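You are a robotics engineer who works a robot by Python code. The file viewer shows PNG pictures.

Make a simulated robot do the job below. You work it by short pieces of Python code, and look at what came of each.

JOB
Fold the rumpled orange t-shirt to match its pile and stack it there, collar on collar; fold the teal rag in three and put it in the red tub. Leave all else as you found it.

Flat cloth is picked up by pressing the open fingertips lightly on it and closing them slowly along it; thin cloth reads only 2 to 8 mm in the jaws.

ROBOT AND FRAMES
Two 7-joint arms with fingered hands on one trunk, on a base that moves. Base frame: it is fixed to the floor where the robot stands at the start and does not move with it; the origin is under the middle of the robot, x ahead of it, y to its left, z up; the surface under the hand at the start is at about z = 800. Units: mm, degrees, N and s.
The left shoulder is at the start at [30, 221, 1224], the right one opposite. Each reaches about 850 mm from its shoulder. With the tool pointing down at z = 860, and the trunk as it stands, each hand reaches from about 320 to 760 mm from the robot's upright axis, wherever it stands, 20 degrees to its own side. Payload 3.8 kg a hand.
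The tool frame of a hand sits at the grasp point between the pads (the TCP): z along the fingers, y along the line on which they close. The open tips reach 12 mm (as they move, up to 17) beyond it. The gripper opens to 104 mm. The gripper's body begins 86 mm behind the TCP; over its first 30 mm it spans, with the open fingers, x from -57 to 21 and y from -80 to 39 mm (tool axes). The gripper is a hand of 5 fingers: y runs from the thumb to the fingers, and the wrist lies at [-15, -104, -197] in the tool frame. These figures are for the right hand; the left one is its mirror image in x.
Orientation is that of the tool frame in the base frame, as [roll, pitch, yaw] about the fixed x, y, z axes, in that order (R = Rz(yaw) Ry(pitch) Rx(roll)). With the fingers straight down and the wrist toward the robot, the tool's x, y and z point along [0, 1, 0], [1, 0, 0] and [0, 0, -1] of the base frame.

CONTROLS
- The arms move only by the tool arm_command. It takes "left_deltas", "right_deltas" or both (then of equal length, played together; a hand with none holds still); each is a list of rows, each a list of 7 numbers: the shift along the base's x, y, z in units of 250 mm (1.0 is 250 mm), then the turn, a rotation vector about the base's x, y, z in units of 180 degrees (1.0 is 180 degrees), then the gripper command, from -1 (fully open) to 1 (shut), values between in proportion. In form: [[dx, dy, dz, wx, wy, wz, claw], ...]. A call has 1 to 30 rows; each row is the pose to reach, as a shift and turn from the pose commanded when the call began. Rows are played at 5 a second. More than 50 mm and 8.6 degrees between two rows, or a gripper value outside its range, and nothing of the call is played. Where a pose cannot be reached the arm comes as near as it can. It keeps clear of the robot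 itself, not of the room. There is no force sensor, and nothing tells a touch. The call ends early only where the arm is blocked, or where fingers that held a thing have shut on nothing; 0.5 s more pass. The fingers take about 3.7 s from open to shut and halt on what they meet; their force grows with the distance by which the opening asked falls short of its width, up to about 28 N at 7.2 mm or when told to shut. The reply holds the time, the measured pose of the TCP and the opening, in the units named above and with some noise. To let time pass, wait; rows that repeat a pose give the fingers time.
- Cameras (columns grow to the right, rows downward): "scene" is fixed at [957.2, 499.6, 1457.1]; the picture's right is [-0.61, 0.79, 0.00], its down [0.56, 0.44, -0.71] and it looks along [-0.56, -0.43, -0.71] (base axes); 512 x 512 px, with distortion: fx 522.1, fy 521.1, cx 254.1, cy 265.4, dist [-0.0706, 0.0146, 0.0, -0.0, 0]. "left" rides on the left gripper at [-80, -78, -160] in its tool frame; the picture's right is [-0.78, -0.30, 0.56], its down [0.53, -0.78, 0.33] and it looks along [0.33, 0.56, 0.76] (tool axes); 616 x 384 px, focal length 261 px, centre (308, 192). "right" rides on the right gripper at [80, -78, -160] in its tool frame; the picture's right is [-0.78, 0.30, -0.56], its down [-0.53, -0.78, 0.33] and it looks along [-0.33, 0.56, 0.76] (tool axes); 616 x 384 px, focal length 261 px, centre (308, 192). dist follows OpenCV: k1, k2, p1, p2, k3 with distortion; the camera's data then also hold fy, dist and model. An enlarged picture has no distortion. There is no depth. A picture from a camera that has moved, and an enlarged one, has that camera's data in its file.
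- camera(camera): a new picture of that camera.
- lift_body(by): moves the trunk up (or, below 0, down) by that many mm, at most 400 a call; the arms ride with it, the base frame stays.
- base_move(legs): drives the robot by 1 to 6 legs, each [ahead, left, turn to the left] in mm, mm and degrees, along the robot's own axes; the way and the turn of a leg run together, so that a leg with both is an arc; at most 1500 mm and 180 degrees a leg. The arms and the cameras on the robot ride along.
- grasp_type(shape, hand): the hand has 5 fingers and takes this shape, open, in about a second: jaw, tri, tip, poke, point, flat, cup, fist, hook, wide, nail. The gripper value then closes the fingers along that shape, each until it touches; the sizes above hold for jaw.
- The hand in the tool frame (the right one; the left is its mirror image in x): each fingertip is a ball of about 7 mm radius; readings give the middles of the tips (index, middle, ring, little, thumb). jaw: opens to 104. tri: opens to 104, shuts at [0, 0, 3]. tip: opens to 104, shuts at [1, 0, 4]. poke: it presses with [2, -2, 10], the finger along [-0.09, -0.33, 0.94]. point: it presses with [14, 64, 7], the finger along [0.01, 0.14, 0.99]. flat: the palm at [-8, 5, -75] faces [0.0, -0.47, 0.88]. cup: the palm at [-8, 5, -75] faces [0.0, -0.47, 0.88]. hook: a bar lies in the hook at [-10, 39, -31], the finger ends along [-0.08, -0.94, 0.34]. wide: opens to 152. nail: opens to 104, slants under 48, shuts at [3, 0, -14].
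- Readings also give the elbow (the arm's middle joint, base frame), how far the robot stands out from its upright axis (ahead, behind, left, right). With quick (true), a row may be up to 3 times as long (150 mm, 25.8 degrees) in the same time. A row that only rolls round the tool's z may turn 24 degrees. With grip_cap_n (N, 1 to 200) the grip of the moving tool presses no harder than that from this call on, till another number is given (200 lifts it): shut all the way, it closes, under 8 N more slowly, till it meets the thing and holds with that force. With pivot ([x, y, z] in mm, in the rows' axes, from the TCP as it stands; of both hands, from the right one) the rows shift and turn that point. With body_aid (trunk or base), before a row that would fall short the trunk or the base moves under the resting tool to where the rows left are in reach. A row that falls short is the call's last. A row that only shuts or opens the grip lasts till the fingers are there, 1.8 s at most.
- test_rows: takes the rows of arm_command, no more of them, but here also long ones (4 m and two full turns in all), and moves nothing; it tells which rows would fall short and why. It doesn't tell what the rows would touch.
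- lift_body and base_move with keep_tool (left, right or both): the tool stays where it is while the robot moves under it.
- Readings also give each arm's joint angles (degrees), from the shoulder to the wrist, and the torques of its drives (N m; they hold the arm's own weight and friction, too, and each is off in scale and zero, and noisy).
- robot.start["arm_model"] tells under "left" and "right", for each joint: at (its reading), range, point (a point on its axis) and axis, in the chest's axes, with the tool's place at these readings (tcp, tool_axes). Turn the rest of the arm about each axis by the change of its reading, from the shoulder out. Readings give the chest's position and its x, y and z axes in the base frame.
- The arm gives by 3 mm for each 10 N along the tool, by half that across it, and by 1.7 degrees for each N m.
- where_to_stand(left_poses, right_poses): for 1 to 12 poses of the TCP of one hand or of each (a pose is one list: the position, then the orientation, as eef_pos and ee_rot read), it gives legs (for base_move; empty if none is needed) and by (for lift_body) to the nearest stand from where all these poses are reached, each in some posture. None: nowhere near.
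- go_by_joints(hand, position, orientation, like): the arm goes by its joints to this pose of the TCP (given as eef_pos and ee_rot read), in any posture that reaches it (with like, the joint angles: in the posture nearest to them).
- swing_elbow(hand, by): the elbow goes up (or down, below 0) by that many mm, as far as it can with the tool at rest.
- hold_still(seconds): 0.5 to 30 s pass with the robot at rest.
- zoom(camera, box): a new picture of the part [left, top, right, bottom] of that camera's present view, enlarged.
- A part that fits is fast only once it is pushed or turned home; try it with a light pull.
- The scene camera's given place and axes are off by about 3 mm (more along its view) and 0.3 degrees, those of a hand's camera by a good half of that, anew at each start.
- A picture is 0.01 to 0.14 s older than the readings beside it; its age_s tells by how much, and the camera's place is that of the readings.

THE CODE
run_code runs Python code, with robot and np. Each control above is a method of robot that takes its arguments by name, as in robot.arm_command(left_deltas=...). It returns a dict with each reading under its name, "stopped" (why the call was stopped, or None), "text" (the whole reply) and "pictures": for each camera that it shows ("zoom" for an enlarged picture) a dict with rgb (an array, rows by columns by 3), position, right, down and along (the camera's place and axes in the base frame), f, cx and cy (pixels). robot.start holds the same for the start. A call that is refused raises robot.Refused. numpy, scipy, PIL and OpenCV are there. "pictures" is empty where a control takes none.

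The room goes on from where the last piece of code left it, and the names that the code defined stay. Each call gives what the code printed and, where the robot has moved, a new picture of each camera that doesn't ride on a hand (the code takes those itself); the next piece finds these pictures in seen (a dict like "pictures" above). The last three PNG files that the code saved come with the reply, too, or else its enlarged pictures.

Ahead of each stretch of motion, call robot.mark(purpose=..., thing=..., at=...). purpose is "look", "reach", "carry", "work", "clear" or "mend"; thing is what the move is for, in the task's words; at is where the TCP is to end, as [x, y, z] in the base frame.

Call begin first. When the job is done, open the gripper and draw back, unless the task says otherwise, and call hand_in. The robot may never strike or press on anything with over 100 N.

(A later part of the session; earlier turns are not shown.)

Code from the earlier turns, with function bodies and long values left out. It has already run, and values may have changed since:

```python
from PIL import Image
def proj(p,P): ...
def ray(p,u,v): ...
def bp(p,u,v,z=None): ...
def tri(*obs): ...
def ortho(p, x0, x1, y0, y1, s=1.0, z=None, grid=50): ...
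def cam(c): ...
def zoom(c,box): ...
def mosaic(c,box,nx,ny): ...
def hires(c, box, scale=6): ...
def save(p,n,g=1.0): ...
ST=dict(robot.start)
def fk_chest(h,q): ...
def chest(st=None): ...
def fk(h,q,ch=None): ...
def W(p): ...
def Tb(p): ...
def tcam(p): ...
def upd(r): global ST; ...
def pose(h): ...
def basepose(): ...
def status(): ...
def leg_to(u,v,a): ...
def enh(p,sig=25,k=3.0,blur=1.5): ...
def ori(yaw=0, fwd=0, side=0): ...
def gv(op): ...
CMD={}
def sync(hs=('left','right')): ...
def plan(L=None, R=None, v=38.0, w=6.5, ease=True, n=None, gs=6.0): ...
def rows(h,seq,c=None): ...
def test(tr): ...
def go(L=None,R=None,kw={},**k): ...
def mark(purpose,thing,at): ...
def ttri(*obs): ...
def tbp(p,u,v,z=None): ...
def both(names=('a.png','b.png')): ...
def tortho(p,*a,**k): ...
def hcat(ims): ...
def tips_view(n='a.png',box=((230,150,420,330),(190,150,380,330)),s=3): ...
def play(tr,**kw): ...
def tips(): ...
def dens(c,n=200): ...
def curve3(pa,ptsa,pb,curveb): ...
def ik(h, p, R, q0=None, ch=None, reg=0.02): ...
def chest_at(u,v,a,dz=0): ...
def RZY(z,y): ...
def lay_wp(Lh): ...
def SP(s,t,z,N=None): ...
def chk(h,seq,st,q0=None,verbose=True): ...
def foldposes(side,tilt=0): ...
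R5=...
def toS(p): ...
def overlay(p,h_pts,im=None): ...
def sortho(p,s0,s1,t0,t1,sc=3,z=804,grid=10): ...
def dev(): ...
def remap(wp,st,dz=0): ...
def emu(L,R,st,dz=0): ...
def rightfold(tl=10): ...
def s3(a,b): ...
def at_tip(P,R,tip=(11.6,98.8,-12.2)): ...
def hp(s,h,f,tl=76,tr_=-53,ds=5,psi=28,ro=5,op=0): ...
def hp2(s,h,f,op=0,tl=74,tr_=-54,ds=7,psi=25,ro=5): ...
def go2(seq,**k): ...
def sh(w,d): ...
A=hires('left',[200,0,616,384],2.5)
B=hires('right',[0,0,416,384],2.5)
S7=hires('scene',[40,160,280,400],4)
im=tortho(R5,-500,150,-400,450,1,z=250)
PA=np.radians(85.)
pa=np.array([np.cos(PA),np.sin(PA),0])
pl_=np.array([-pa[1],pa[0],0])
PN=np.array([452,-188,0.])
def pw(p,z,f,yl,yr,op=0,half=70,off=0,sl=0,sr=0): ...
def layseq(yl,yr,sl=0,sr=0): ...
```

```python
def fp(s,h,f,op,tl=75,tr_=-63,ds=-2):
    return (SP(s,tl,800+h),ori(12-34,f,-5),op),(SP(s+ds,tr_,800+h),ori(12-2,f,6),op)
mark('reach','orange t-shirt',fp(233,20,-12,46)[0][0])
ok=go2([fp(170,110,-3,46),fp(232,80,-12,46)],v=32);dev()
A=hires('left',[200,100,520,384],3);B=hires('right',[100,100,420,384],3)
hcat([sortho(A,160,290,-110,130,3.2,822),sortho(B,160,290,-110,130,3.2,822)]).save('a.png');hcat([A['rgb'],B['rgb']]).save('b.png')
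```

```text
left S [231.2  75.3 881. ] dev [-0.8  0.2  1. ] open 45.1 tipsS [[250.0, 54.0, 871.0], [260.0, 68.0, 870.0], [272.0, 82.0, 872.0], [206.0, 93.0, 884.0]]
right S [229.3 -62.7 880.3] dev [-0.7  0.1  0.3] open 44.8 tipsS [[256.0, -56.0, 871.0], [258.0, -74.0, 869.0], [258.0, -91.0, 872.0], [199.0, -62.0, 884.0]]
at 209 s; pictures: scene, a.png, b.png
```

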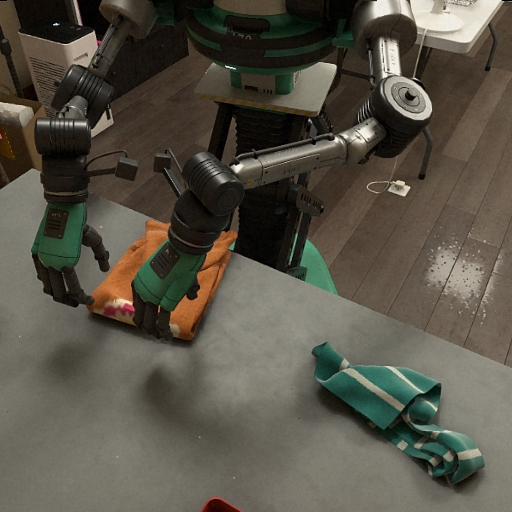

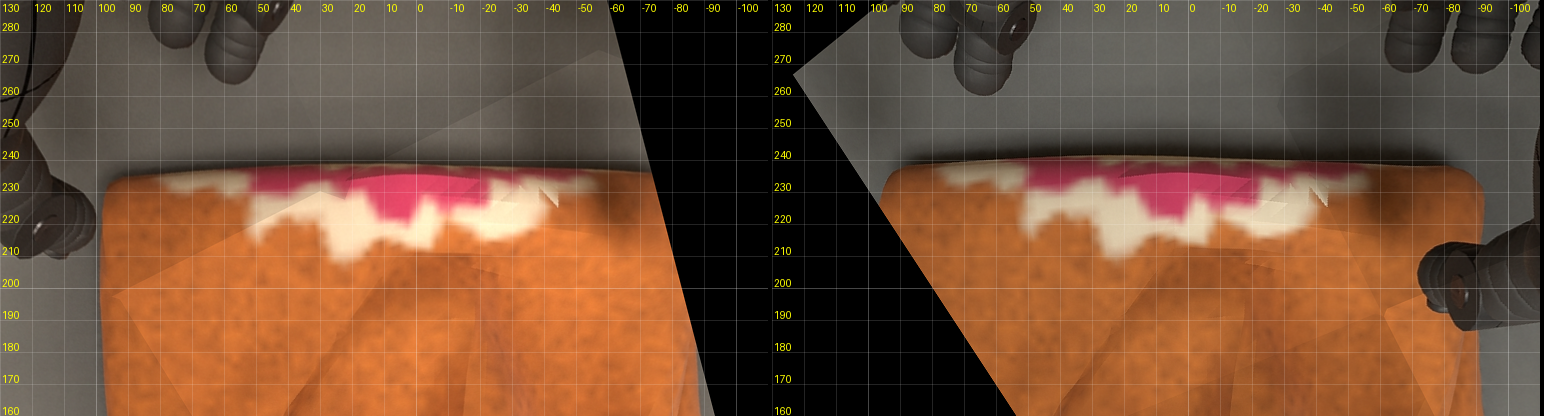

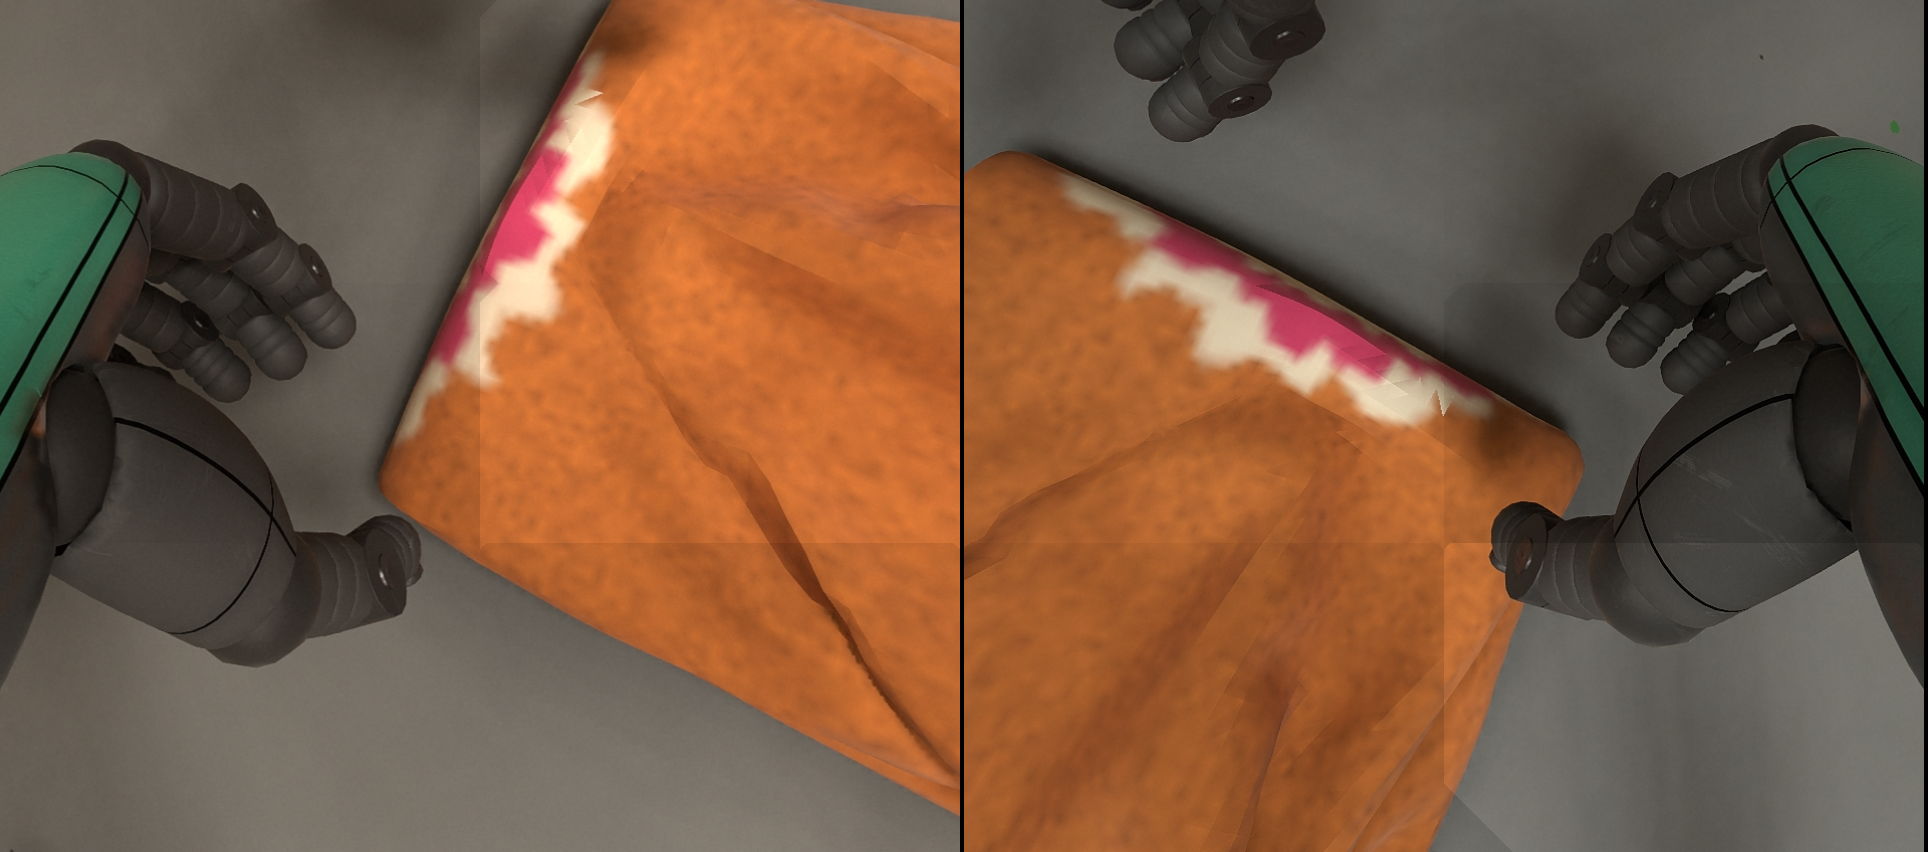

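```python
def fp(s,h,f,op,tl=71,tr_=-65,ds=-4):
    return (SP(s,tl,800+h),ori(12-34,f,-5),op),(SP(s+ds,tr_,800+h),ori(12-2,f,6),op)
ok=go2([fp(228,45,-12,46),fp(227,19.5,-12,46)],v=16);dev()
tips_view('b.png',box=((230,150,420,330),(190,150,380,330)))
```

```text
left S [226.6  70.7 820.7] dev [-0.4 -0.4  1.2] open 45.1 tipsS [[245.0, 50.0, 811.0], [255.0, 64.0, 809.0], [267.0, 78.0, 812.0], [201.0, 89.0, 824.0]]
right S [222.4 -64.9 819.8] dev [-0.6 -0.   0.3] open 45.1 tipsS [[250.0, -59.0, 811.0], [251.0, -76.0, 809.0], [251.0, -93.0, 811.0], [192.0, -65.0, 823.0]]
at 211 s; pictures: scene, b.png
```

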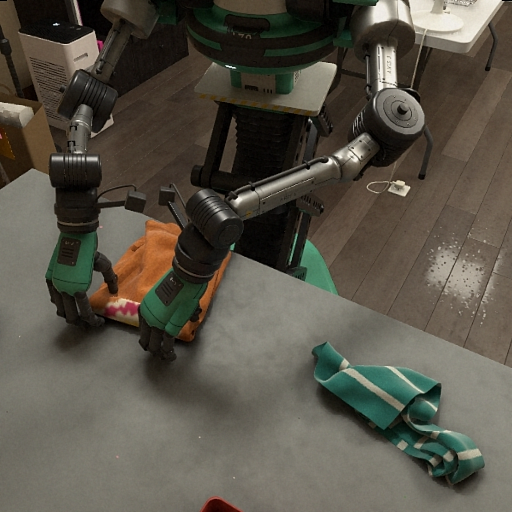

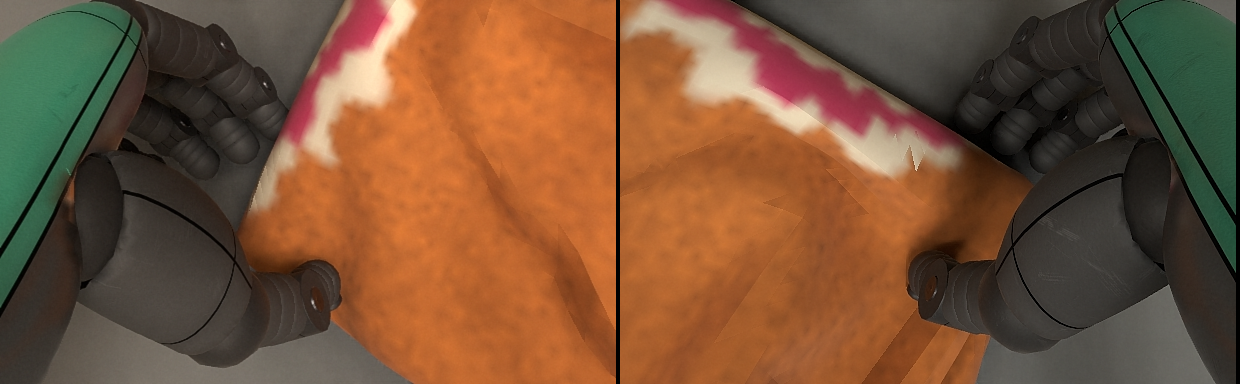

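```python
seq=[tuple(sh(w,d) for w in fp(227,h,f,op)) for d,h,f,op in [(0.5,18.3,-12,43),(10,15.3,-12,15),(14,14.3,-12,0)]]
ok=go2(seq,ease=False,gs=4);dev();tips()
tips_view('b.png',box=((230,150,420,330),(190,150,380,330)))
mark('carry','orange t-shirt',pw(206,868,33,20,55)[0][0])
ok=go2([fp(210,40,-6,0,tl=78,tr_=-64,ds=-6),fp(190,85,4,0,tl=78,tr_=-64,ds=-6)],v=16);dev();tips()
A=zoom('left',[180,60,480,340]);B=zoom('right',[140,60,440,340]);hcat([A['rgb'],B['rgb']]).save('a.png');save(zoom('scene',[50,180,250,380]),'c.png',.75)
```

```text
left S [214.7  78.2 816.3] dev [-0.7 -1.   2. ] open 9.8 tipsS [[223.0, 67.0, 810.0], [230.0, 80.0, 811.0], [238.0, 96.0, 812.0], [210.0, 79.0, 817.0]]
right S [208.5 -63.2 816.9] dev [-0.8  1.5  2.6] open 6.4 tipsS [[219.0, -60.0, 811.0], [218.0, -73.0, 809.0], [213.0, -92.0, 811.0], [202.0, -65.0, 817.0]]
left [[-4.4, 14.1, 4.1], [10.1, 12.5, 2.3], [28.4, 9.3, 0.1], [42.7, 10.8, -12.2], [-1.5, -4.2, 0.1]]
right [[3.1, 11.0, 3.8], [-10.3, 11.0, 4.5], [-28.8, 6.0, 1.5], [-41.9, 8.1, -12.0], [-1.6, -5.9, 0.9]]
left S [189.   77.8 886.1] dev [-0.9 -0.4  1.1] open 7.3 tipsS [[193.0, 61.0, 884.0], [205.0, 81.0, 883.0], [210.0, 97.0, 884.0], [182.0, 77.0, 886.0]]
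right S [182.7 -63.3 885.5] dev [-1.4  0.4  0.5] open 2.2 tipsS [[193.0, -55.0, 882.0], [194.0, -74.0, 881.0], [187.0, -91.0, 882.0], [177.0, -62.0, 884.0]]
left [[-11.6, 12.9, 4.0], [11.8, 11.2, 2.6], [27.9, 6.8, 0.5], [42.5, 8.7, -12.3], [-4.7, -4.8, 0.6]]
right [[8.1, 9.3, 5.1], [-10.3, 11.0, 4.5], [-27.3, 4.7, 0.9], [-43.5, 5.0, -12.1], [0.8, -5.8, 1.1]]
at 217 s; pictures: scene, b.png, a.png, c.png
```

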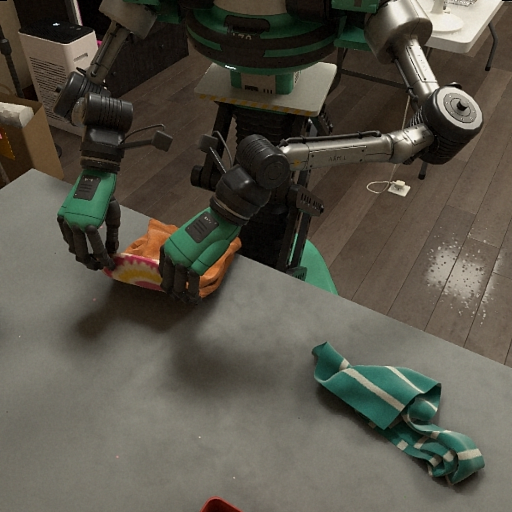

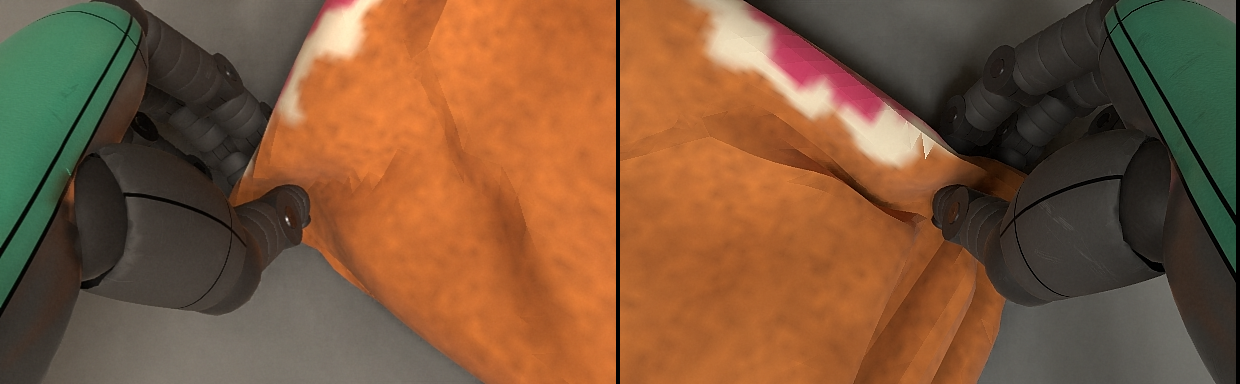

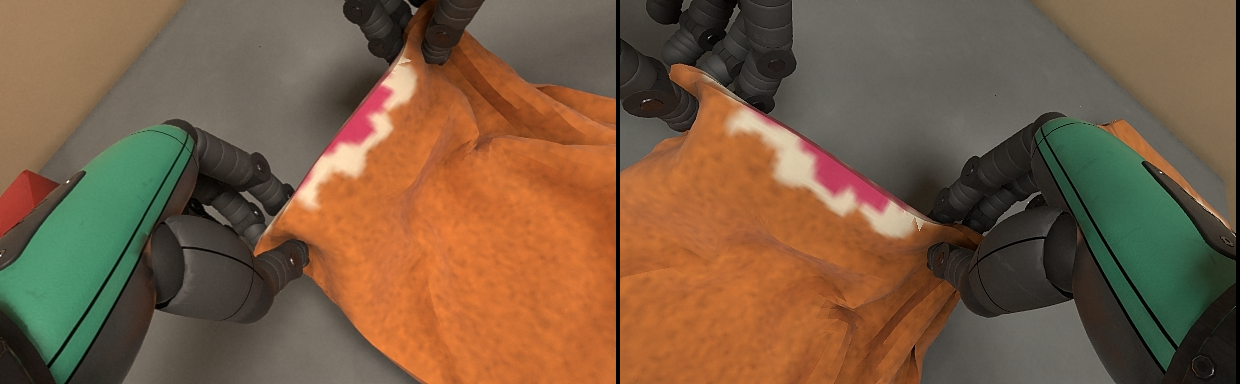

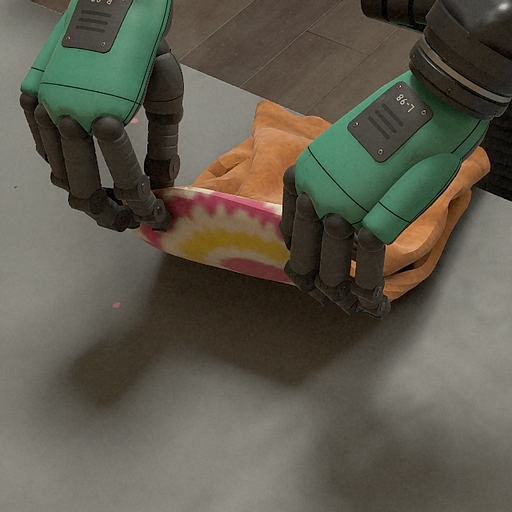

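```python
st=(-262,-405,16)
a,b=pw(-15,1100,48,20,55)
Lm=remap([a],st)[0];Rm=remap([b],st)[0];print(Lm[0],Rm[0])
def mid(c,z,ang,f,yl,yr,sl,sr,half=70):
    l=np.array([-np.sin(np.radians(ang)),np.cos(np.radians(ang)),0]);c=np.array([c[0],c[1],z],float)
    return (c+half*l,ori(yl,f,sl),0),(c-half*l,ori(yr,f,sr),0)
seq=[mid((160,-8),980,12,16,-22,12,-5,6,71),mid((175,0),1075,20,28,-17,18,-4,5,71),mid((260,28),1100,52,40,0,36,-2,2),(Lm,Rm)]
ok=go2(seq,v=28,w=5);status()
L9,R9=both();save(zoom('scene',[0,100,300,400]),'c.png',.8)
```

```text
[ 277.39828785   71.17544925 1100.        ] [ 415.67234218   49.26002317 1100.        ]
left [ 277.8   70.8 1100.5] [ 1.317e+02 -1.000e-01  1.059e+02] open 6.7 q [70.7, 23.0, -58.0, 97.4, -9.8, -70.2, 64.5] elbow [-152.  247. 1043.]
right [ 414.7   48.9 1100.4] [132.    0.3 141. ] open 0.8 q [83.6, 2.6, -34.2, 31.9, 89.2, -29.1, -53.3] elbow [  -7. -264. 1108.]
base [-383.3 -121.2   12. ] chest [-375. -121. 1160.] [0.9349, 0.3293, -0.1326] t 220.8 stopped None
at 223 s; pictures: scene, a.png, b.png, c.png
```

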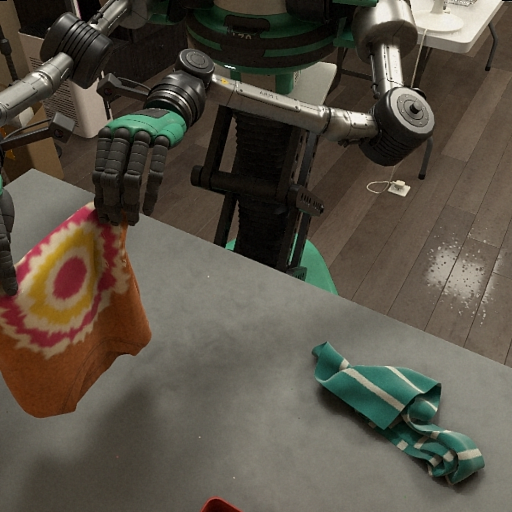

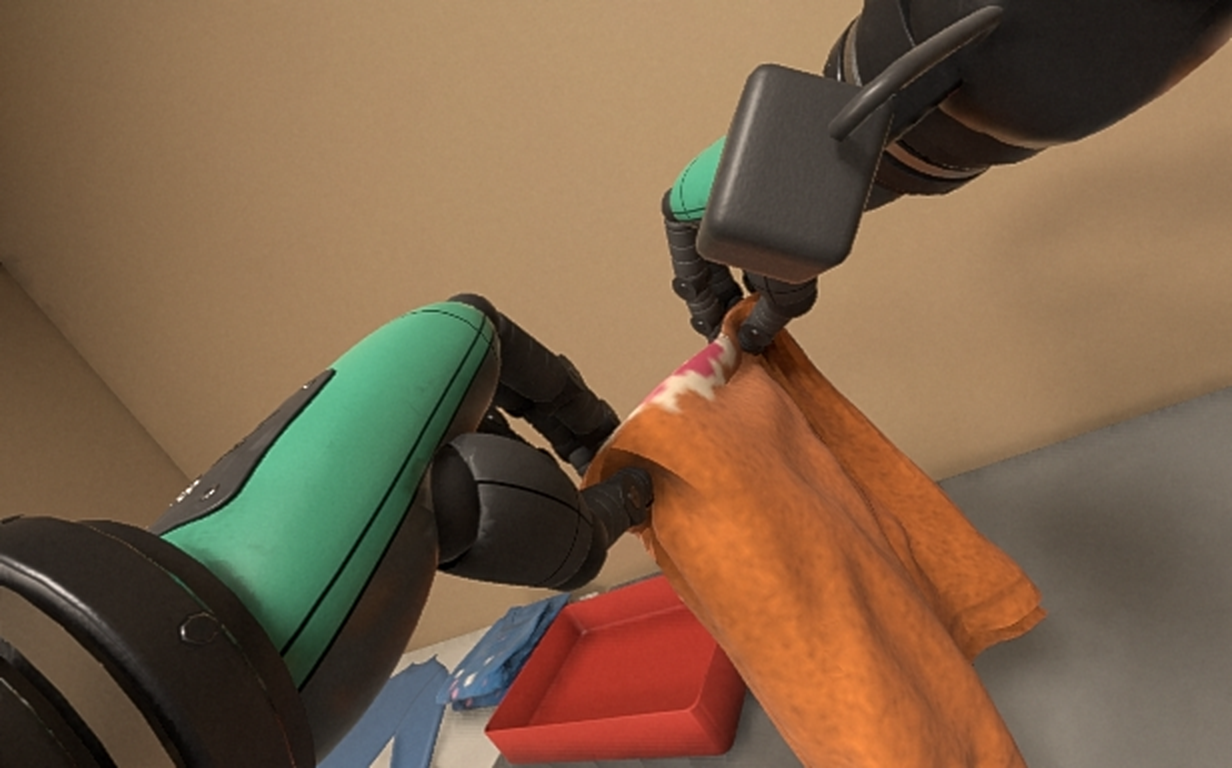

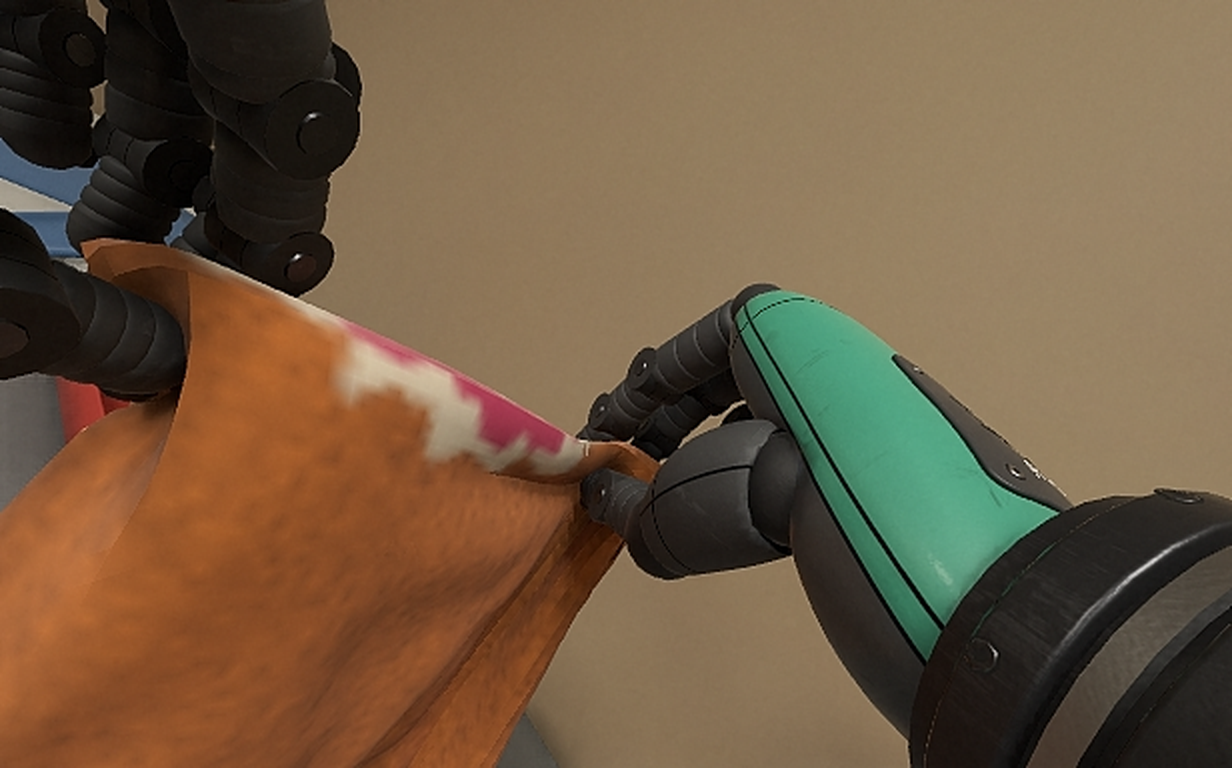

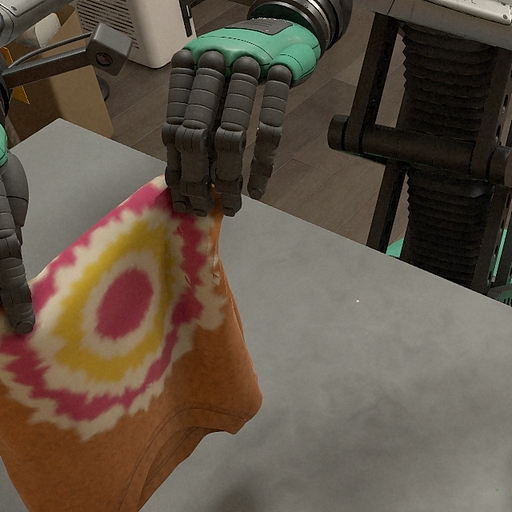

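```python
status()
print(basepose())
P=both()
save(cam('scene'),'s.png')
```

```text
left [ 277.8   70.8 1100.5] [ 1.317e+02 -1.000e-01  1.059e+02] open 6.7 q [70.7, 23.0, -58.0, 97.4, -9.8, -70.2, 64.5] elbow [-152.  247. 1043.]
right [ 414.7   48.9 1100.4] [132.    0.3 141. ] open 0.8 q [83.6, 2.6, -34.2, 31.9, 89.2, -29.1, -53.3] elbow [  -7. -264. 1108.]
base [-383.3 -121.2   12. ] chest [-375. -121. 1160.] [0.9349, 0.3293, -0.1326] t 220.8 stopped None
[-383.32745791 -121.17326441   11.99394993]
at 224 s; pictures: a.png, b.png, s.png
```

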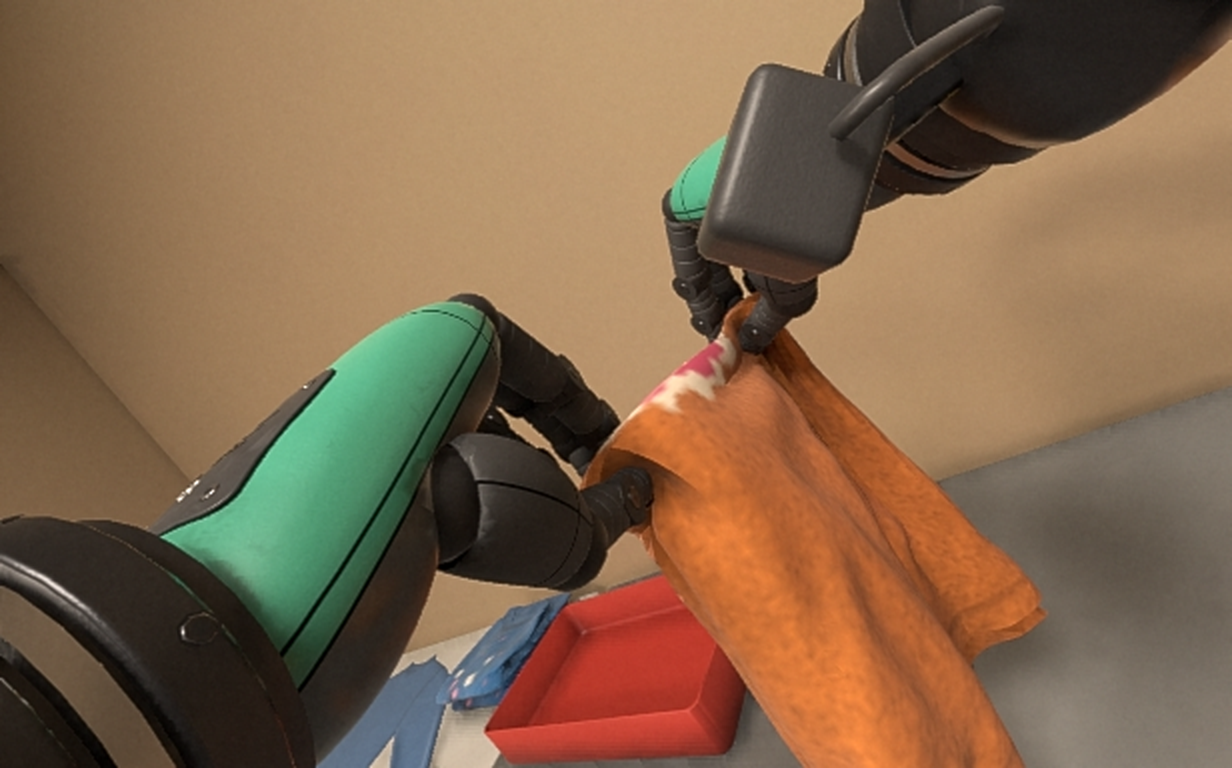

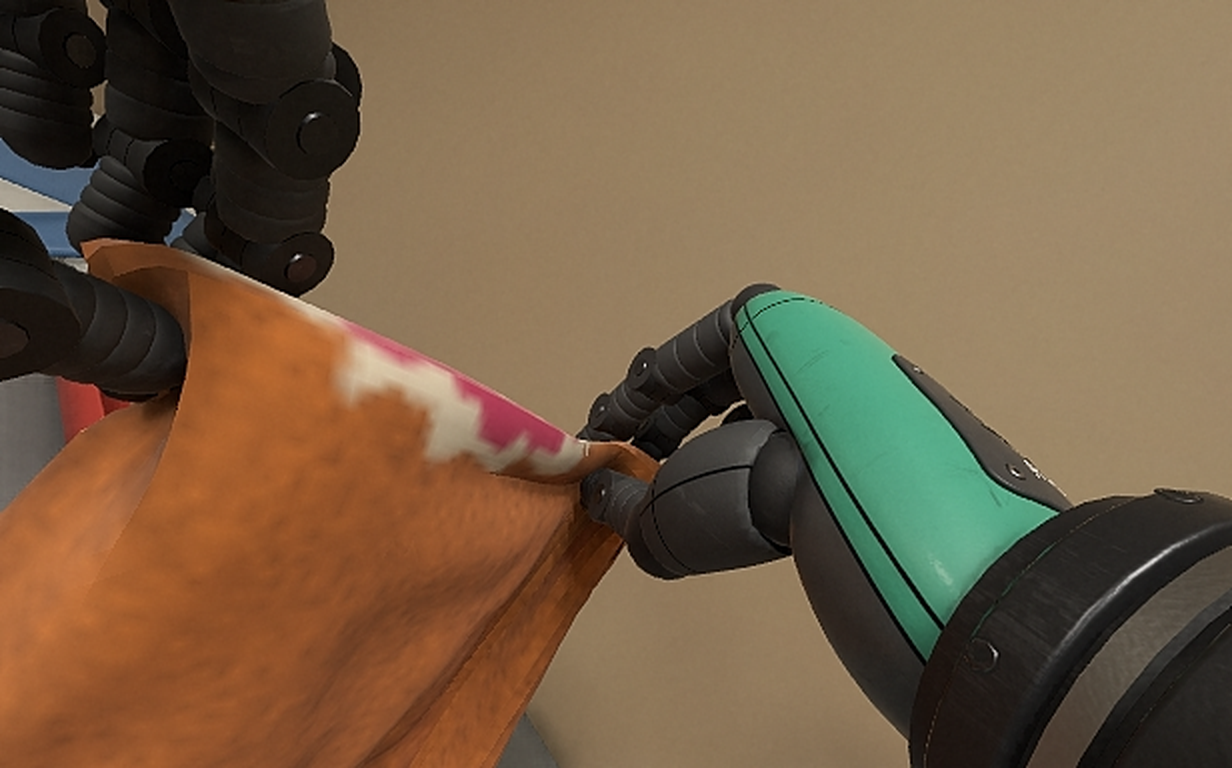

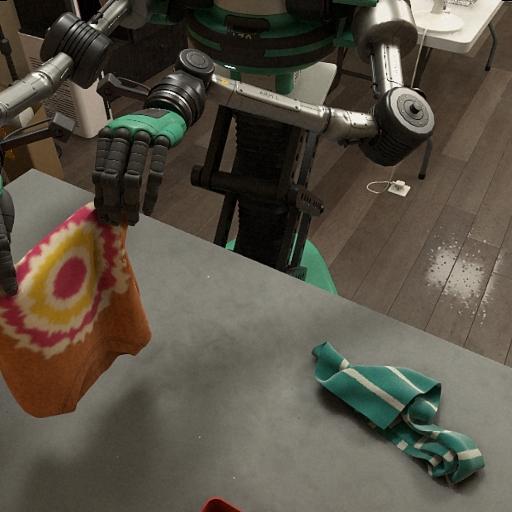

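```python
st=(-262,-405,16)
print(leg_to(*st))
mark('carry','folded orange t-shirt',PN+[0,0,1100] if len(PN)==3 else [452,-188,1100])
upd(robot.base_move(legs=[leg_to(*st)]))
sync(); CMD['left'][2]=0; CMD['right'][2]=0
status()
print(pw(-15,1100,48,20,55)[0][0],pw(-15,1100,48,20,55)[1][0])
P=both()
```

```text
[49.08569943359493, -304.80712983793677, 4.00605006643023]
left [ 378.6 -153.2 1100.5] [ 1.318e+02 -1.000e-01  1.098e+02] open 6.7 q [70.7, 23.1, -58.0, 97.6, -9.7, -70.2, 64.5] elbow [ -62.   -7. 1043.]
right [ 517.4 -165.3 1100. ] [1.32e+02 1.00e-01 1.45e+02] open 0.8 q [83.7, 2.5, -34.1, 31.6, 89.2, -29.1, -53.4] elbow [ 119. -506. 1109.]
base [-261.4 -390.6   16.1] chest [-258. -389. 1160.] [0.91, 0.3928, -0.1327] t 230.2 stopped stopped in leg 1: the robot was blocked (the scanner: something stands in the base's way); the commanded pose is now the measured one
[ 383.57370727 -166.95617754 1100.        ] [ 523.04096501 -179.15798152 1100.        ]
at 231 s; pictures: scene, a.png, b.png
```

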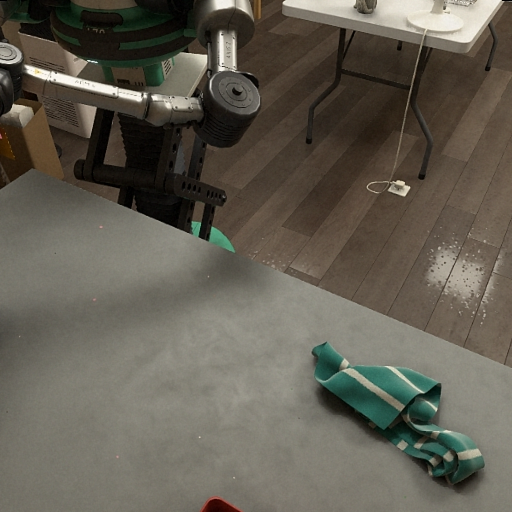

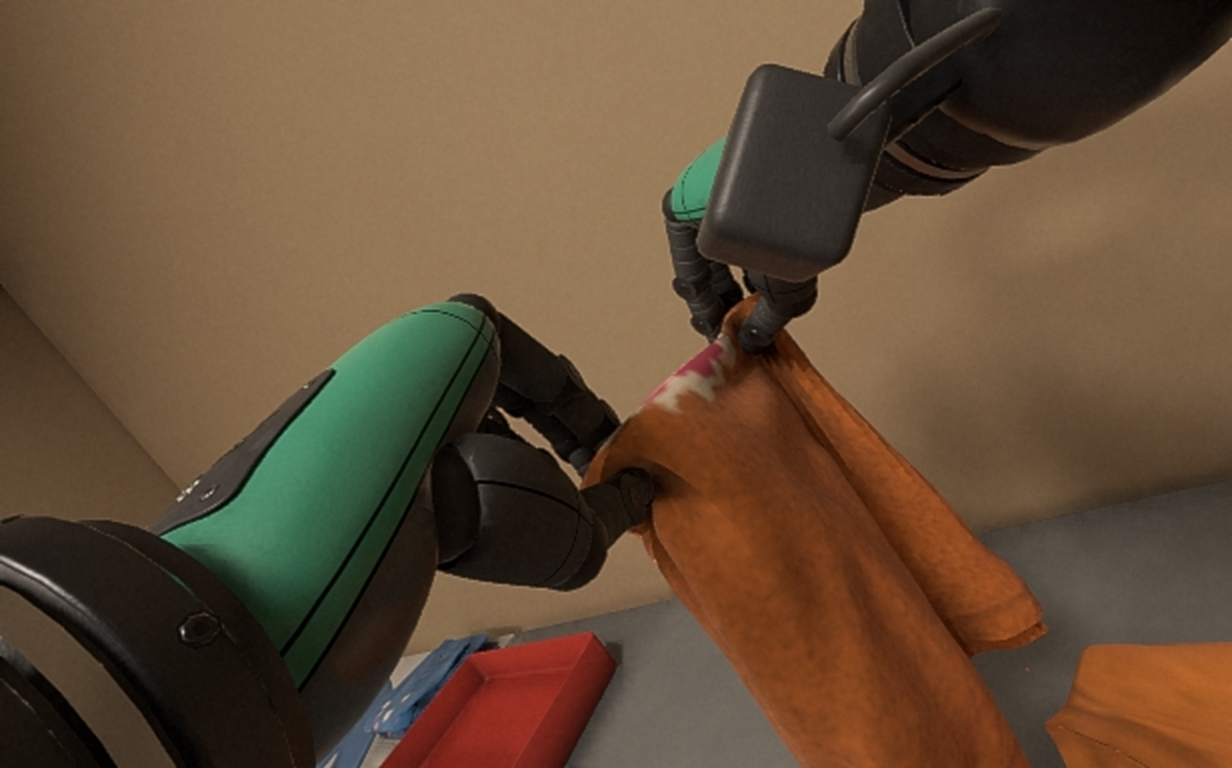

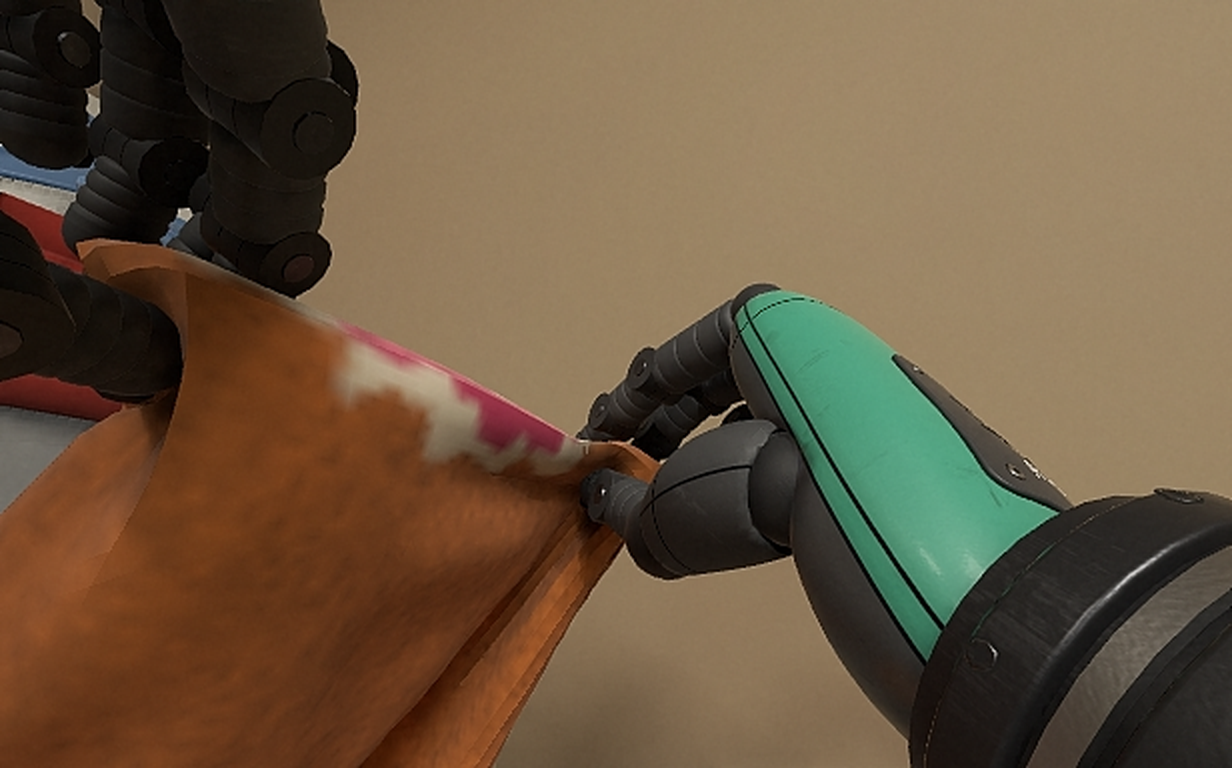

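```python
print(ST['text'][:1200])
seq=layseq(20,55)
print(test(plan(L=[a for a,b in seq],R=[b for a,b in seq])))
z=zoom('scene',[0,20,200,220]); save(z,'z.png',1.0) if False else save(z,'z.png')
```

```text
time_s: 230.2
left_eef_pos: [836.8, -104.5, 1100.5]
left_ee_rot: [131.8, -0.1, 117.0]
left_opening: 6.7
left_shape: jaw
left_fingertips: [[-1.2, 15.0, 3.9], [10.9, 11.6, 4.6], [27.9, 6.8, 0.5], [42.7, 8.3, -11.6], [-3.2, -2.1, 0.3]]
left_joint angles: [70.7, 23.1, -58.0, 97.6, -9.7, -70.2, 64.5]
left_joint torques: [15.86, -0.87, 6.5, 2.16, -1.09, 0.54, 0.03]
left_elbow: [381.0, -14.9, 1043.1]
right_eef_pos: [976.0, -99.1, 1100.0]
right_ee_rot: [132.0, 0.1, 152.2]
right_opening: 0.8
right_shape: jaw
right_fingertips: [[9.3, 10.1, 4.9], [-11.0, 10.5, 4.9], [-27.3, 2.1, 0.8], [-42.8, 4.0, -11.9], [0.0, -3.9, 1.3]]
right_joint angles: [83.7, 2.5, -34.1, 31.6, 89.2, -29.1, -53.4]
right_joint torques: [20.9, 0.97, 3.2, 5.76, 0.53, 1.29, -0.25]
right_elbow: [623.2, -486.9, 1108.8]
trunk travel left (down, up): [-232.0, 224.0]
robot x, y, heading: [231.7, -420.3, 23.3]
stands out: [850.0, 370.0, 390.0, 320.0]
chest position: [234.4, -418.5, 1159.8]
chest axes: [[0.91, 0.3928, -0.1327], [-0.3963, 0.9181, 0.0], [0.1218, 0.0526, 0.9912]]
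stopped in leg 1: the robot was blocked (the scanner: something stands in the base's way); the commanded pose is now the measured one
every row is in reach
at 231 s; pictures: scene, z.png
```

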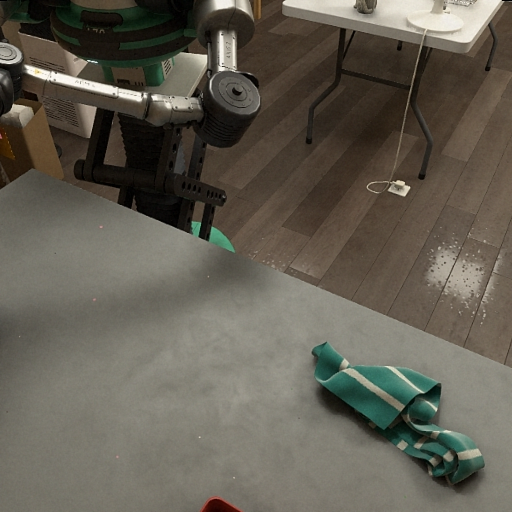

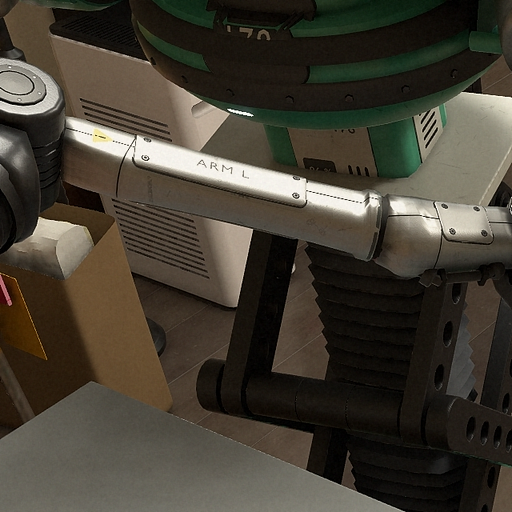

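```python
import os,glob
fs=sorted(glob.glob('/workdir/runs/start0/*.png'),key=os.path.getmtime); print([os.path.basename(f) for f in fs][:200])
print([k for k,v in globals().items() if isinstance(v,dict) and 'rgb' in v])
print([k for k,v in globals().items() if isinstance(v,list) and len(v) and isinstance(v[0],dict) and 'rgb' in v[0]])
```

```text
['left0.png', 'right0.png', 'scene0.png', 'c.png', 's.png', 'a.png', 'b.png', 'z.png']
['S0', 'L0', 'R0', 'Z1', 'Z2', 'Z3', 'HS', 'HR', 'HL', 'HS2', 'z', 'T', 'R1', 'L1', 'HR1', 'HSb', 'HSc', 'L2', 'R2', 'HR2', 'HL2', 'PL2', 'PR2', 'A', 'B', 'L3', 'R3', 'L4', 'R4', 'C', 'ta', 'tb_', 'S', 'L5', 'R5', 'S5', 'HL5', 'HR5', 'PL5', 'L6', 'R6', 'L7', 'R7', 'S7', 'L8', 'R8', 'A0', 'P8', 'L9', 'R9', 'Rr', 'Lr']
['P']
at 231 s; pictures: none, as the robot has not moved
```

```python
ims=[np.array(Image.fromarray(globals()[k]['rgb']).resize((616,384))) for k in ['R0','L0','R1','L1','L2','R2','L3','R3','L5']]
Image.fromarray(np.vstack([np.hstack(ims[i:i+3]) for i in (0,3,6)])).save('c.png'); print('ok')
```

```text
ok
at 231 s; pictures: c.png
```

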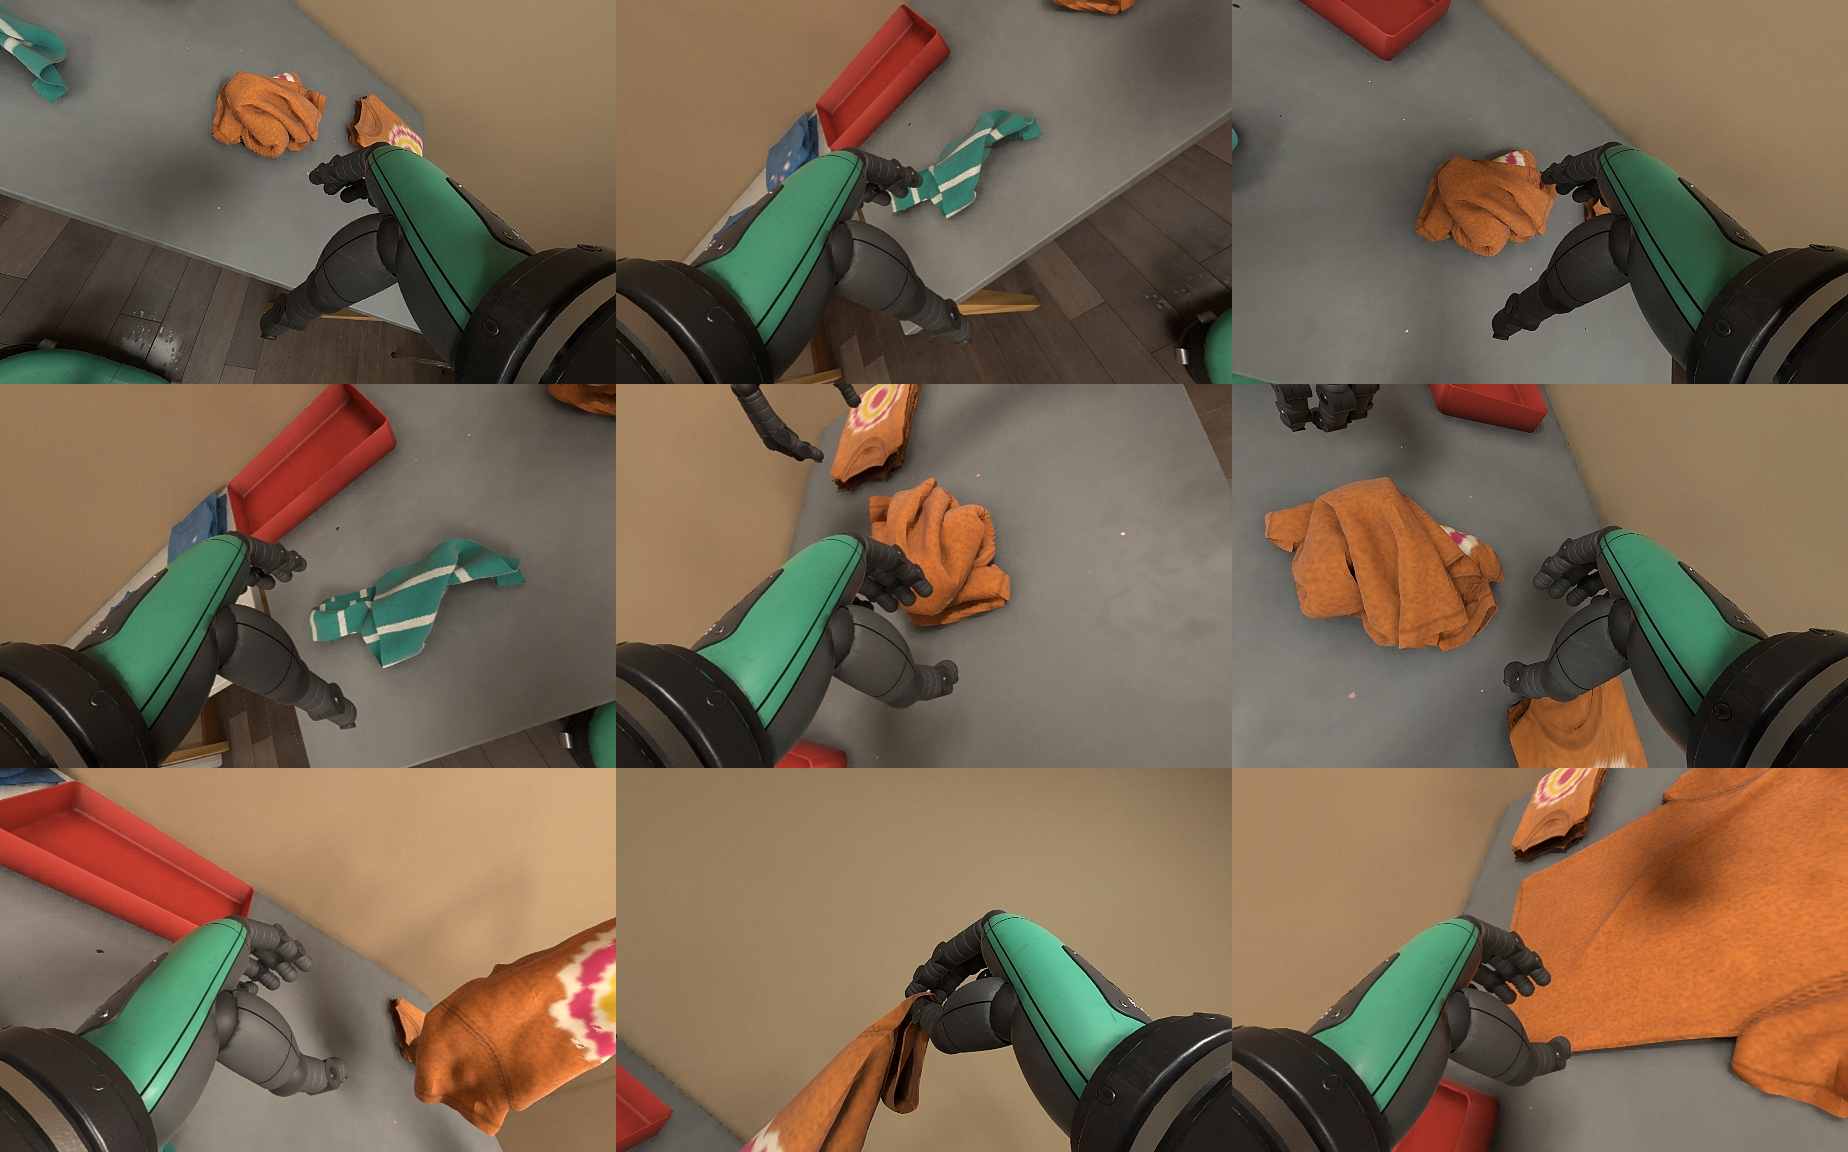

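View /workdir/runs/start0/c.png

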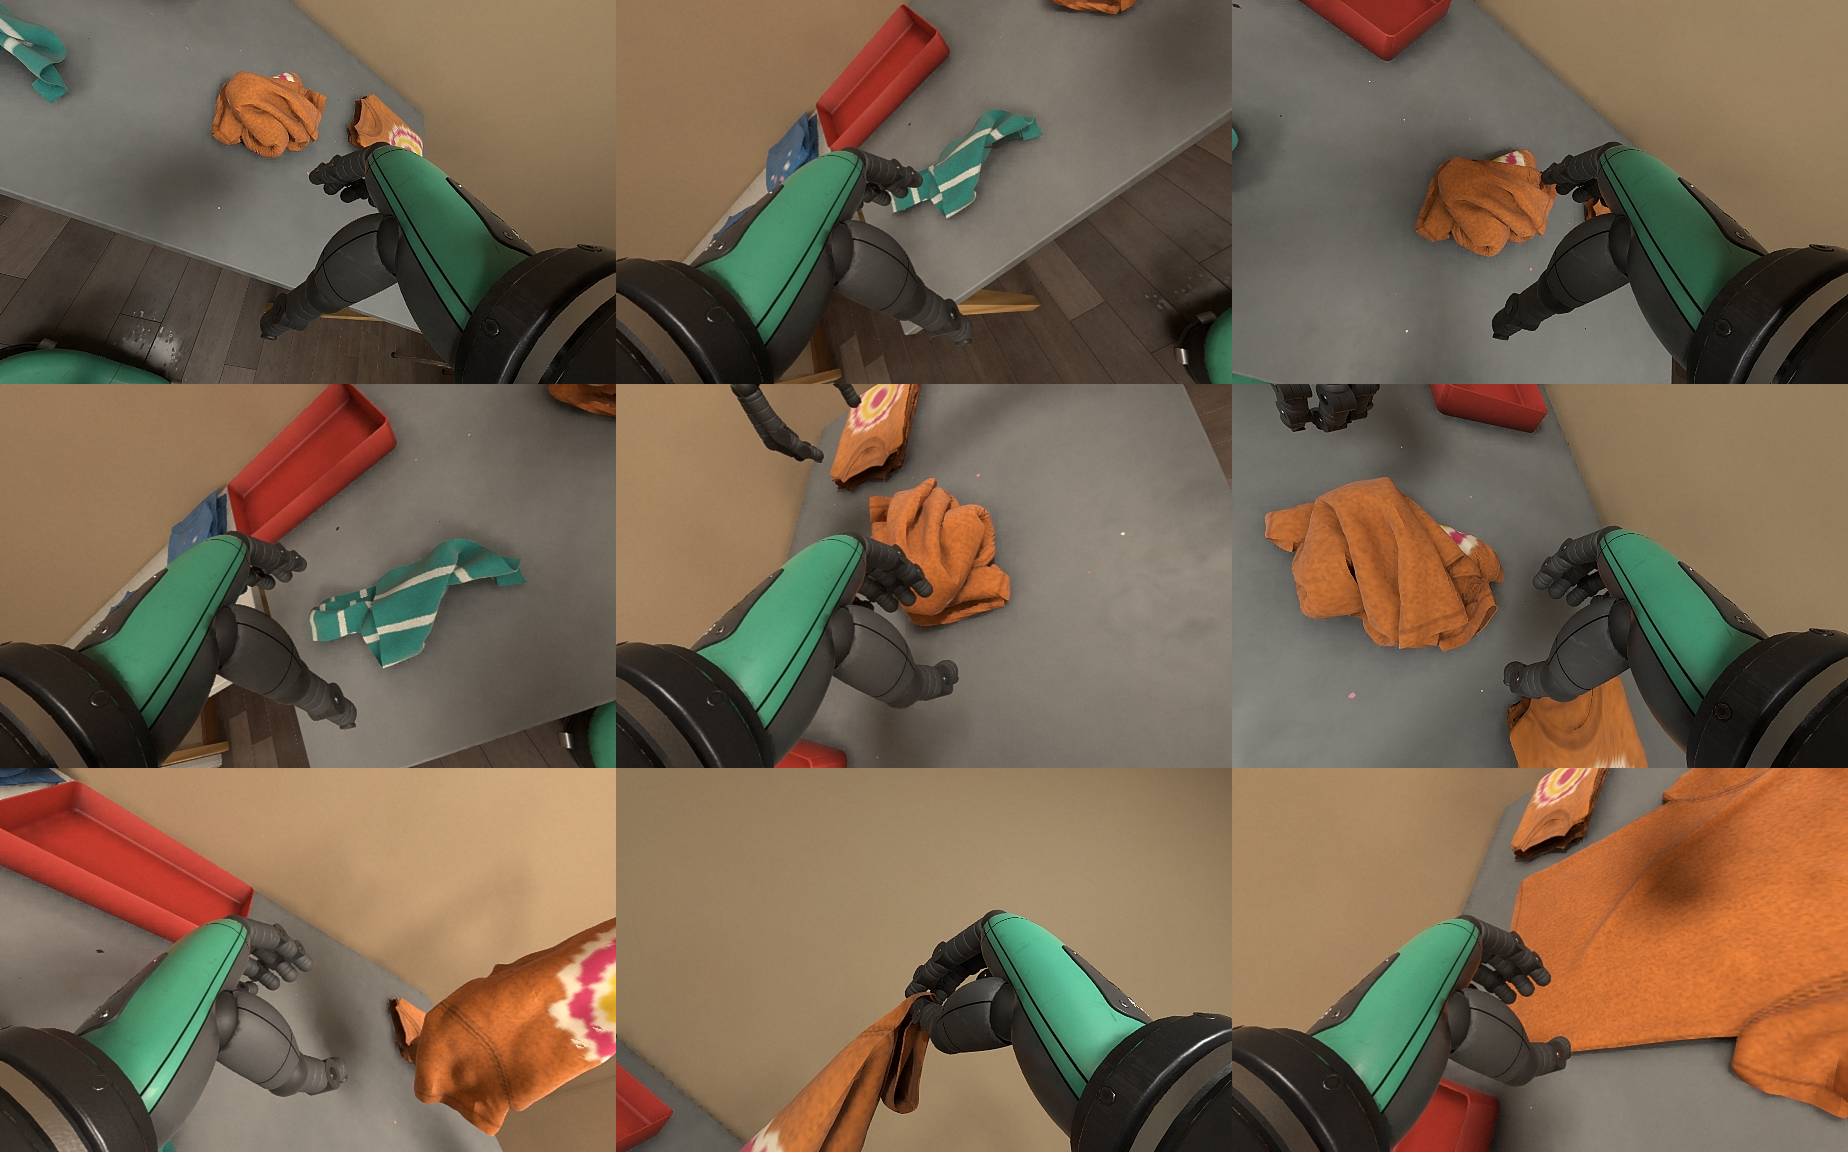

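```python
mark('carry','folded orange t-shirt',pw(206,868,33,20,55)[1][0])
go2([pw(0,1052,48,20,55),pw(60,985,44,20,55)],v=22)
status()
P=both()
```

```text
left [ 377.4 -241.7  983.9] [135.8   0.  109.9] open 6.7 q [62.6, 11.3, -65.9, 89.0, -22.0, -72.6, 73.5] elbow [-55. -68. 997.]
right [ 516.5 -253.7  985.6] [1.359e+02 1.000e-01 1.449e+02] open 0.8 q [67.1, 13.5, -29.7, 45.7, 91.2, -33.0, -58.9] elbow [ 106. -570. 1031.]
base [-261.4 -390.6   16.1] chest [-258. -389. 1159.] [0.9099, 0.3928, -0.1331] t 233.1 stopped None
at 235 s; pictures: scene, a.png, b.png
```

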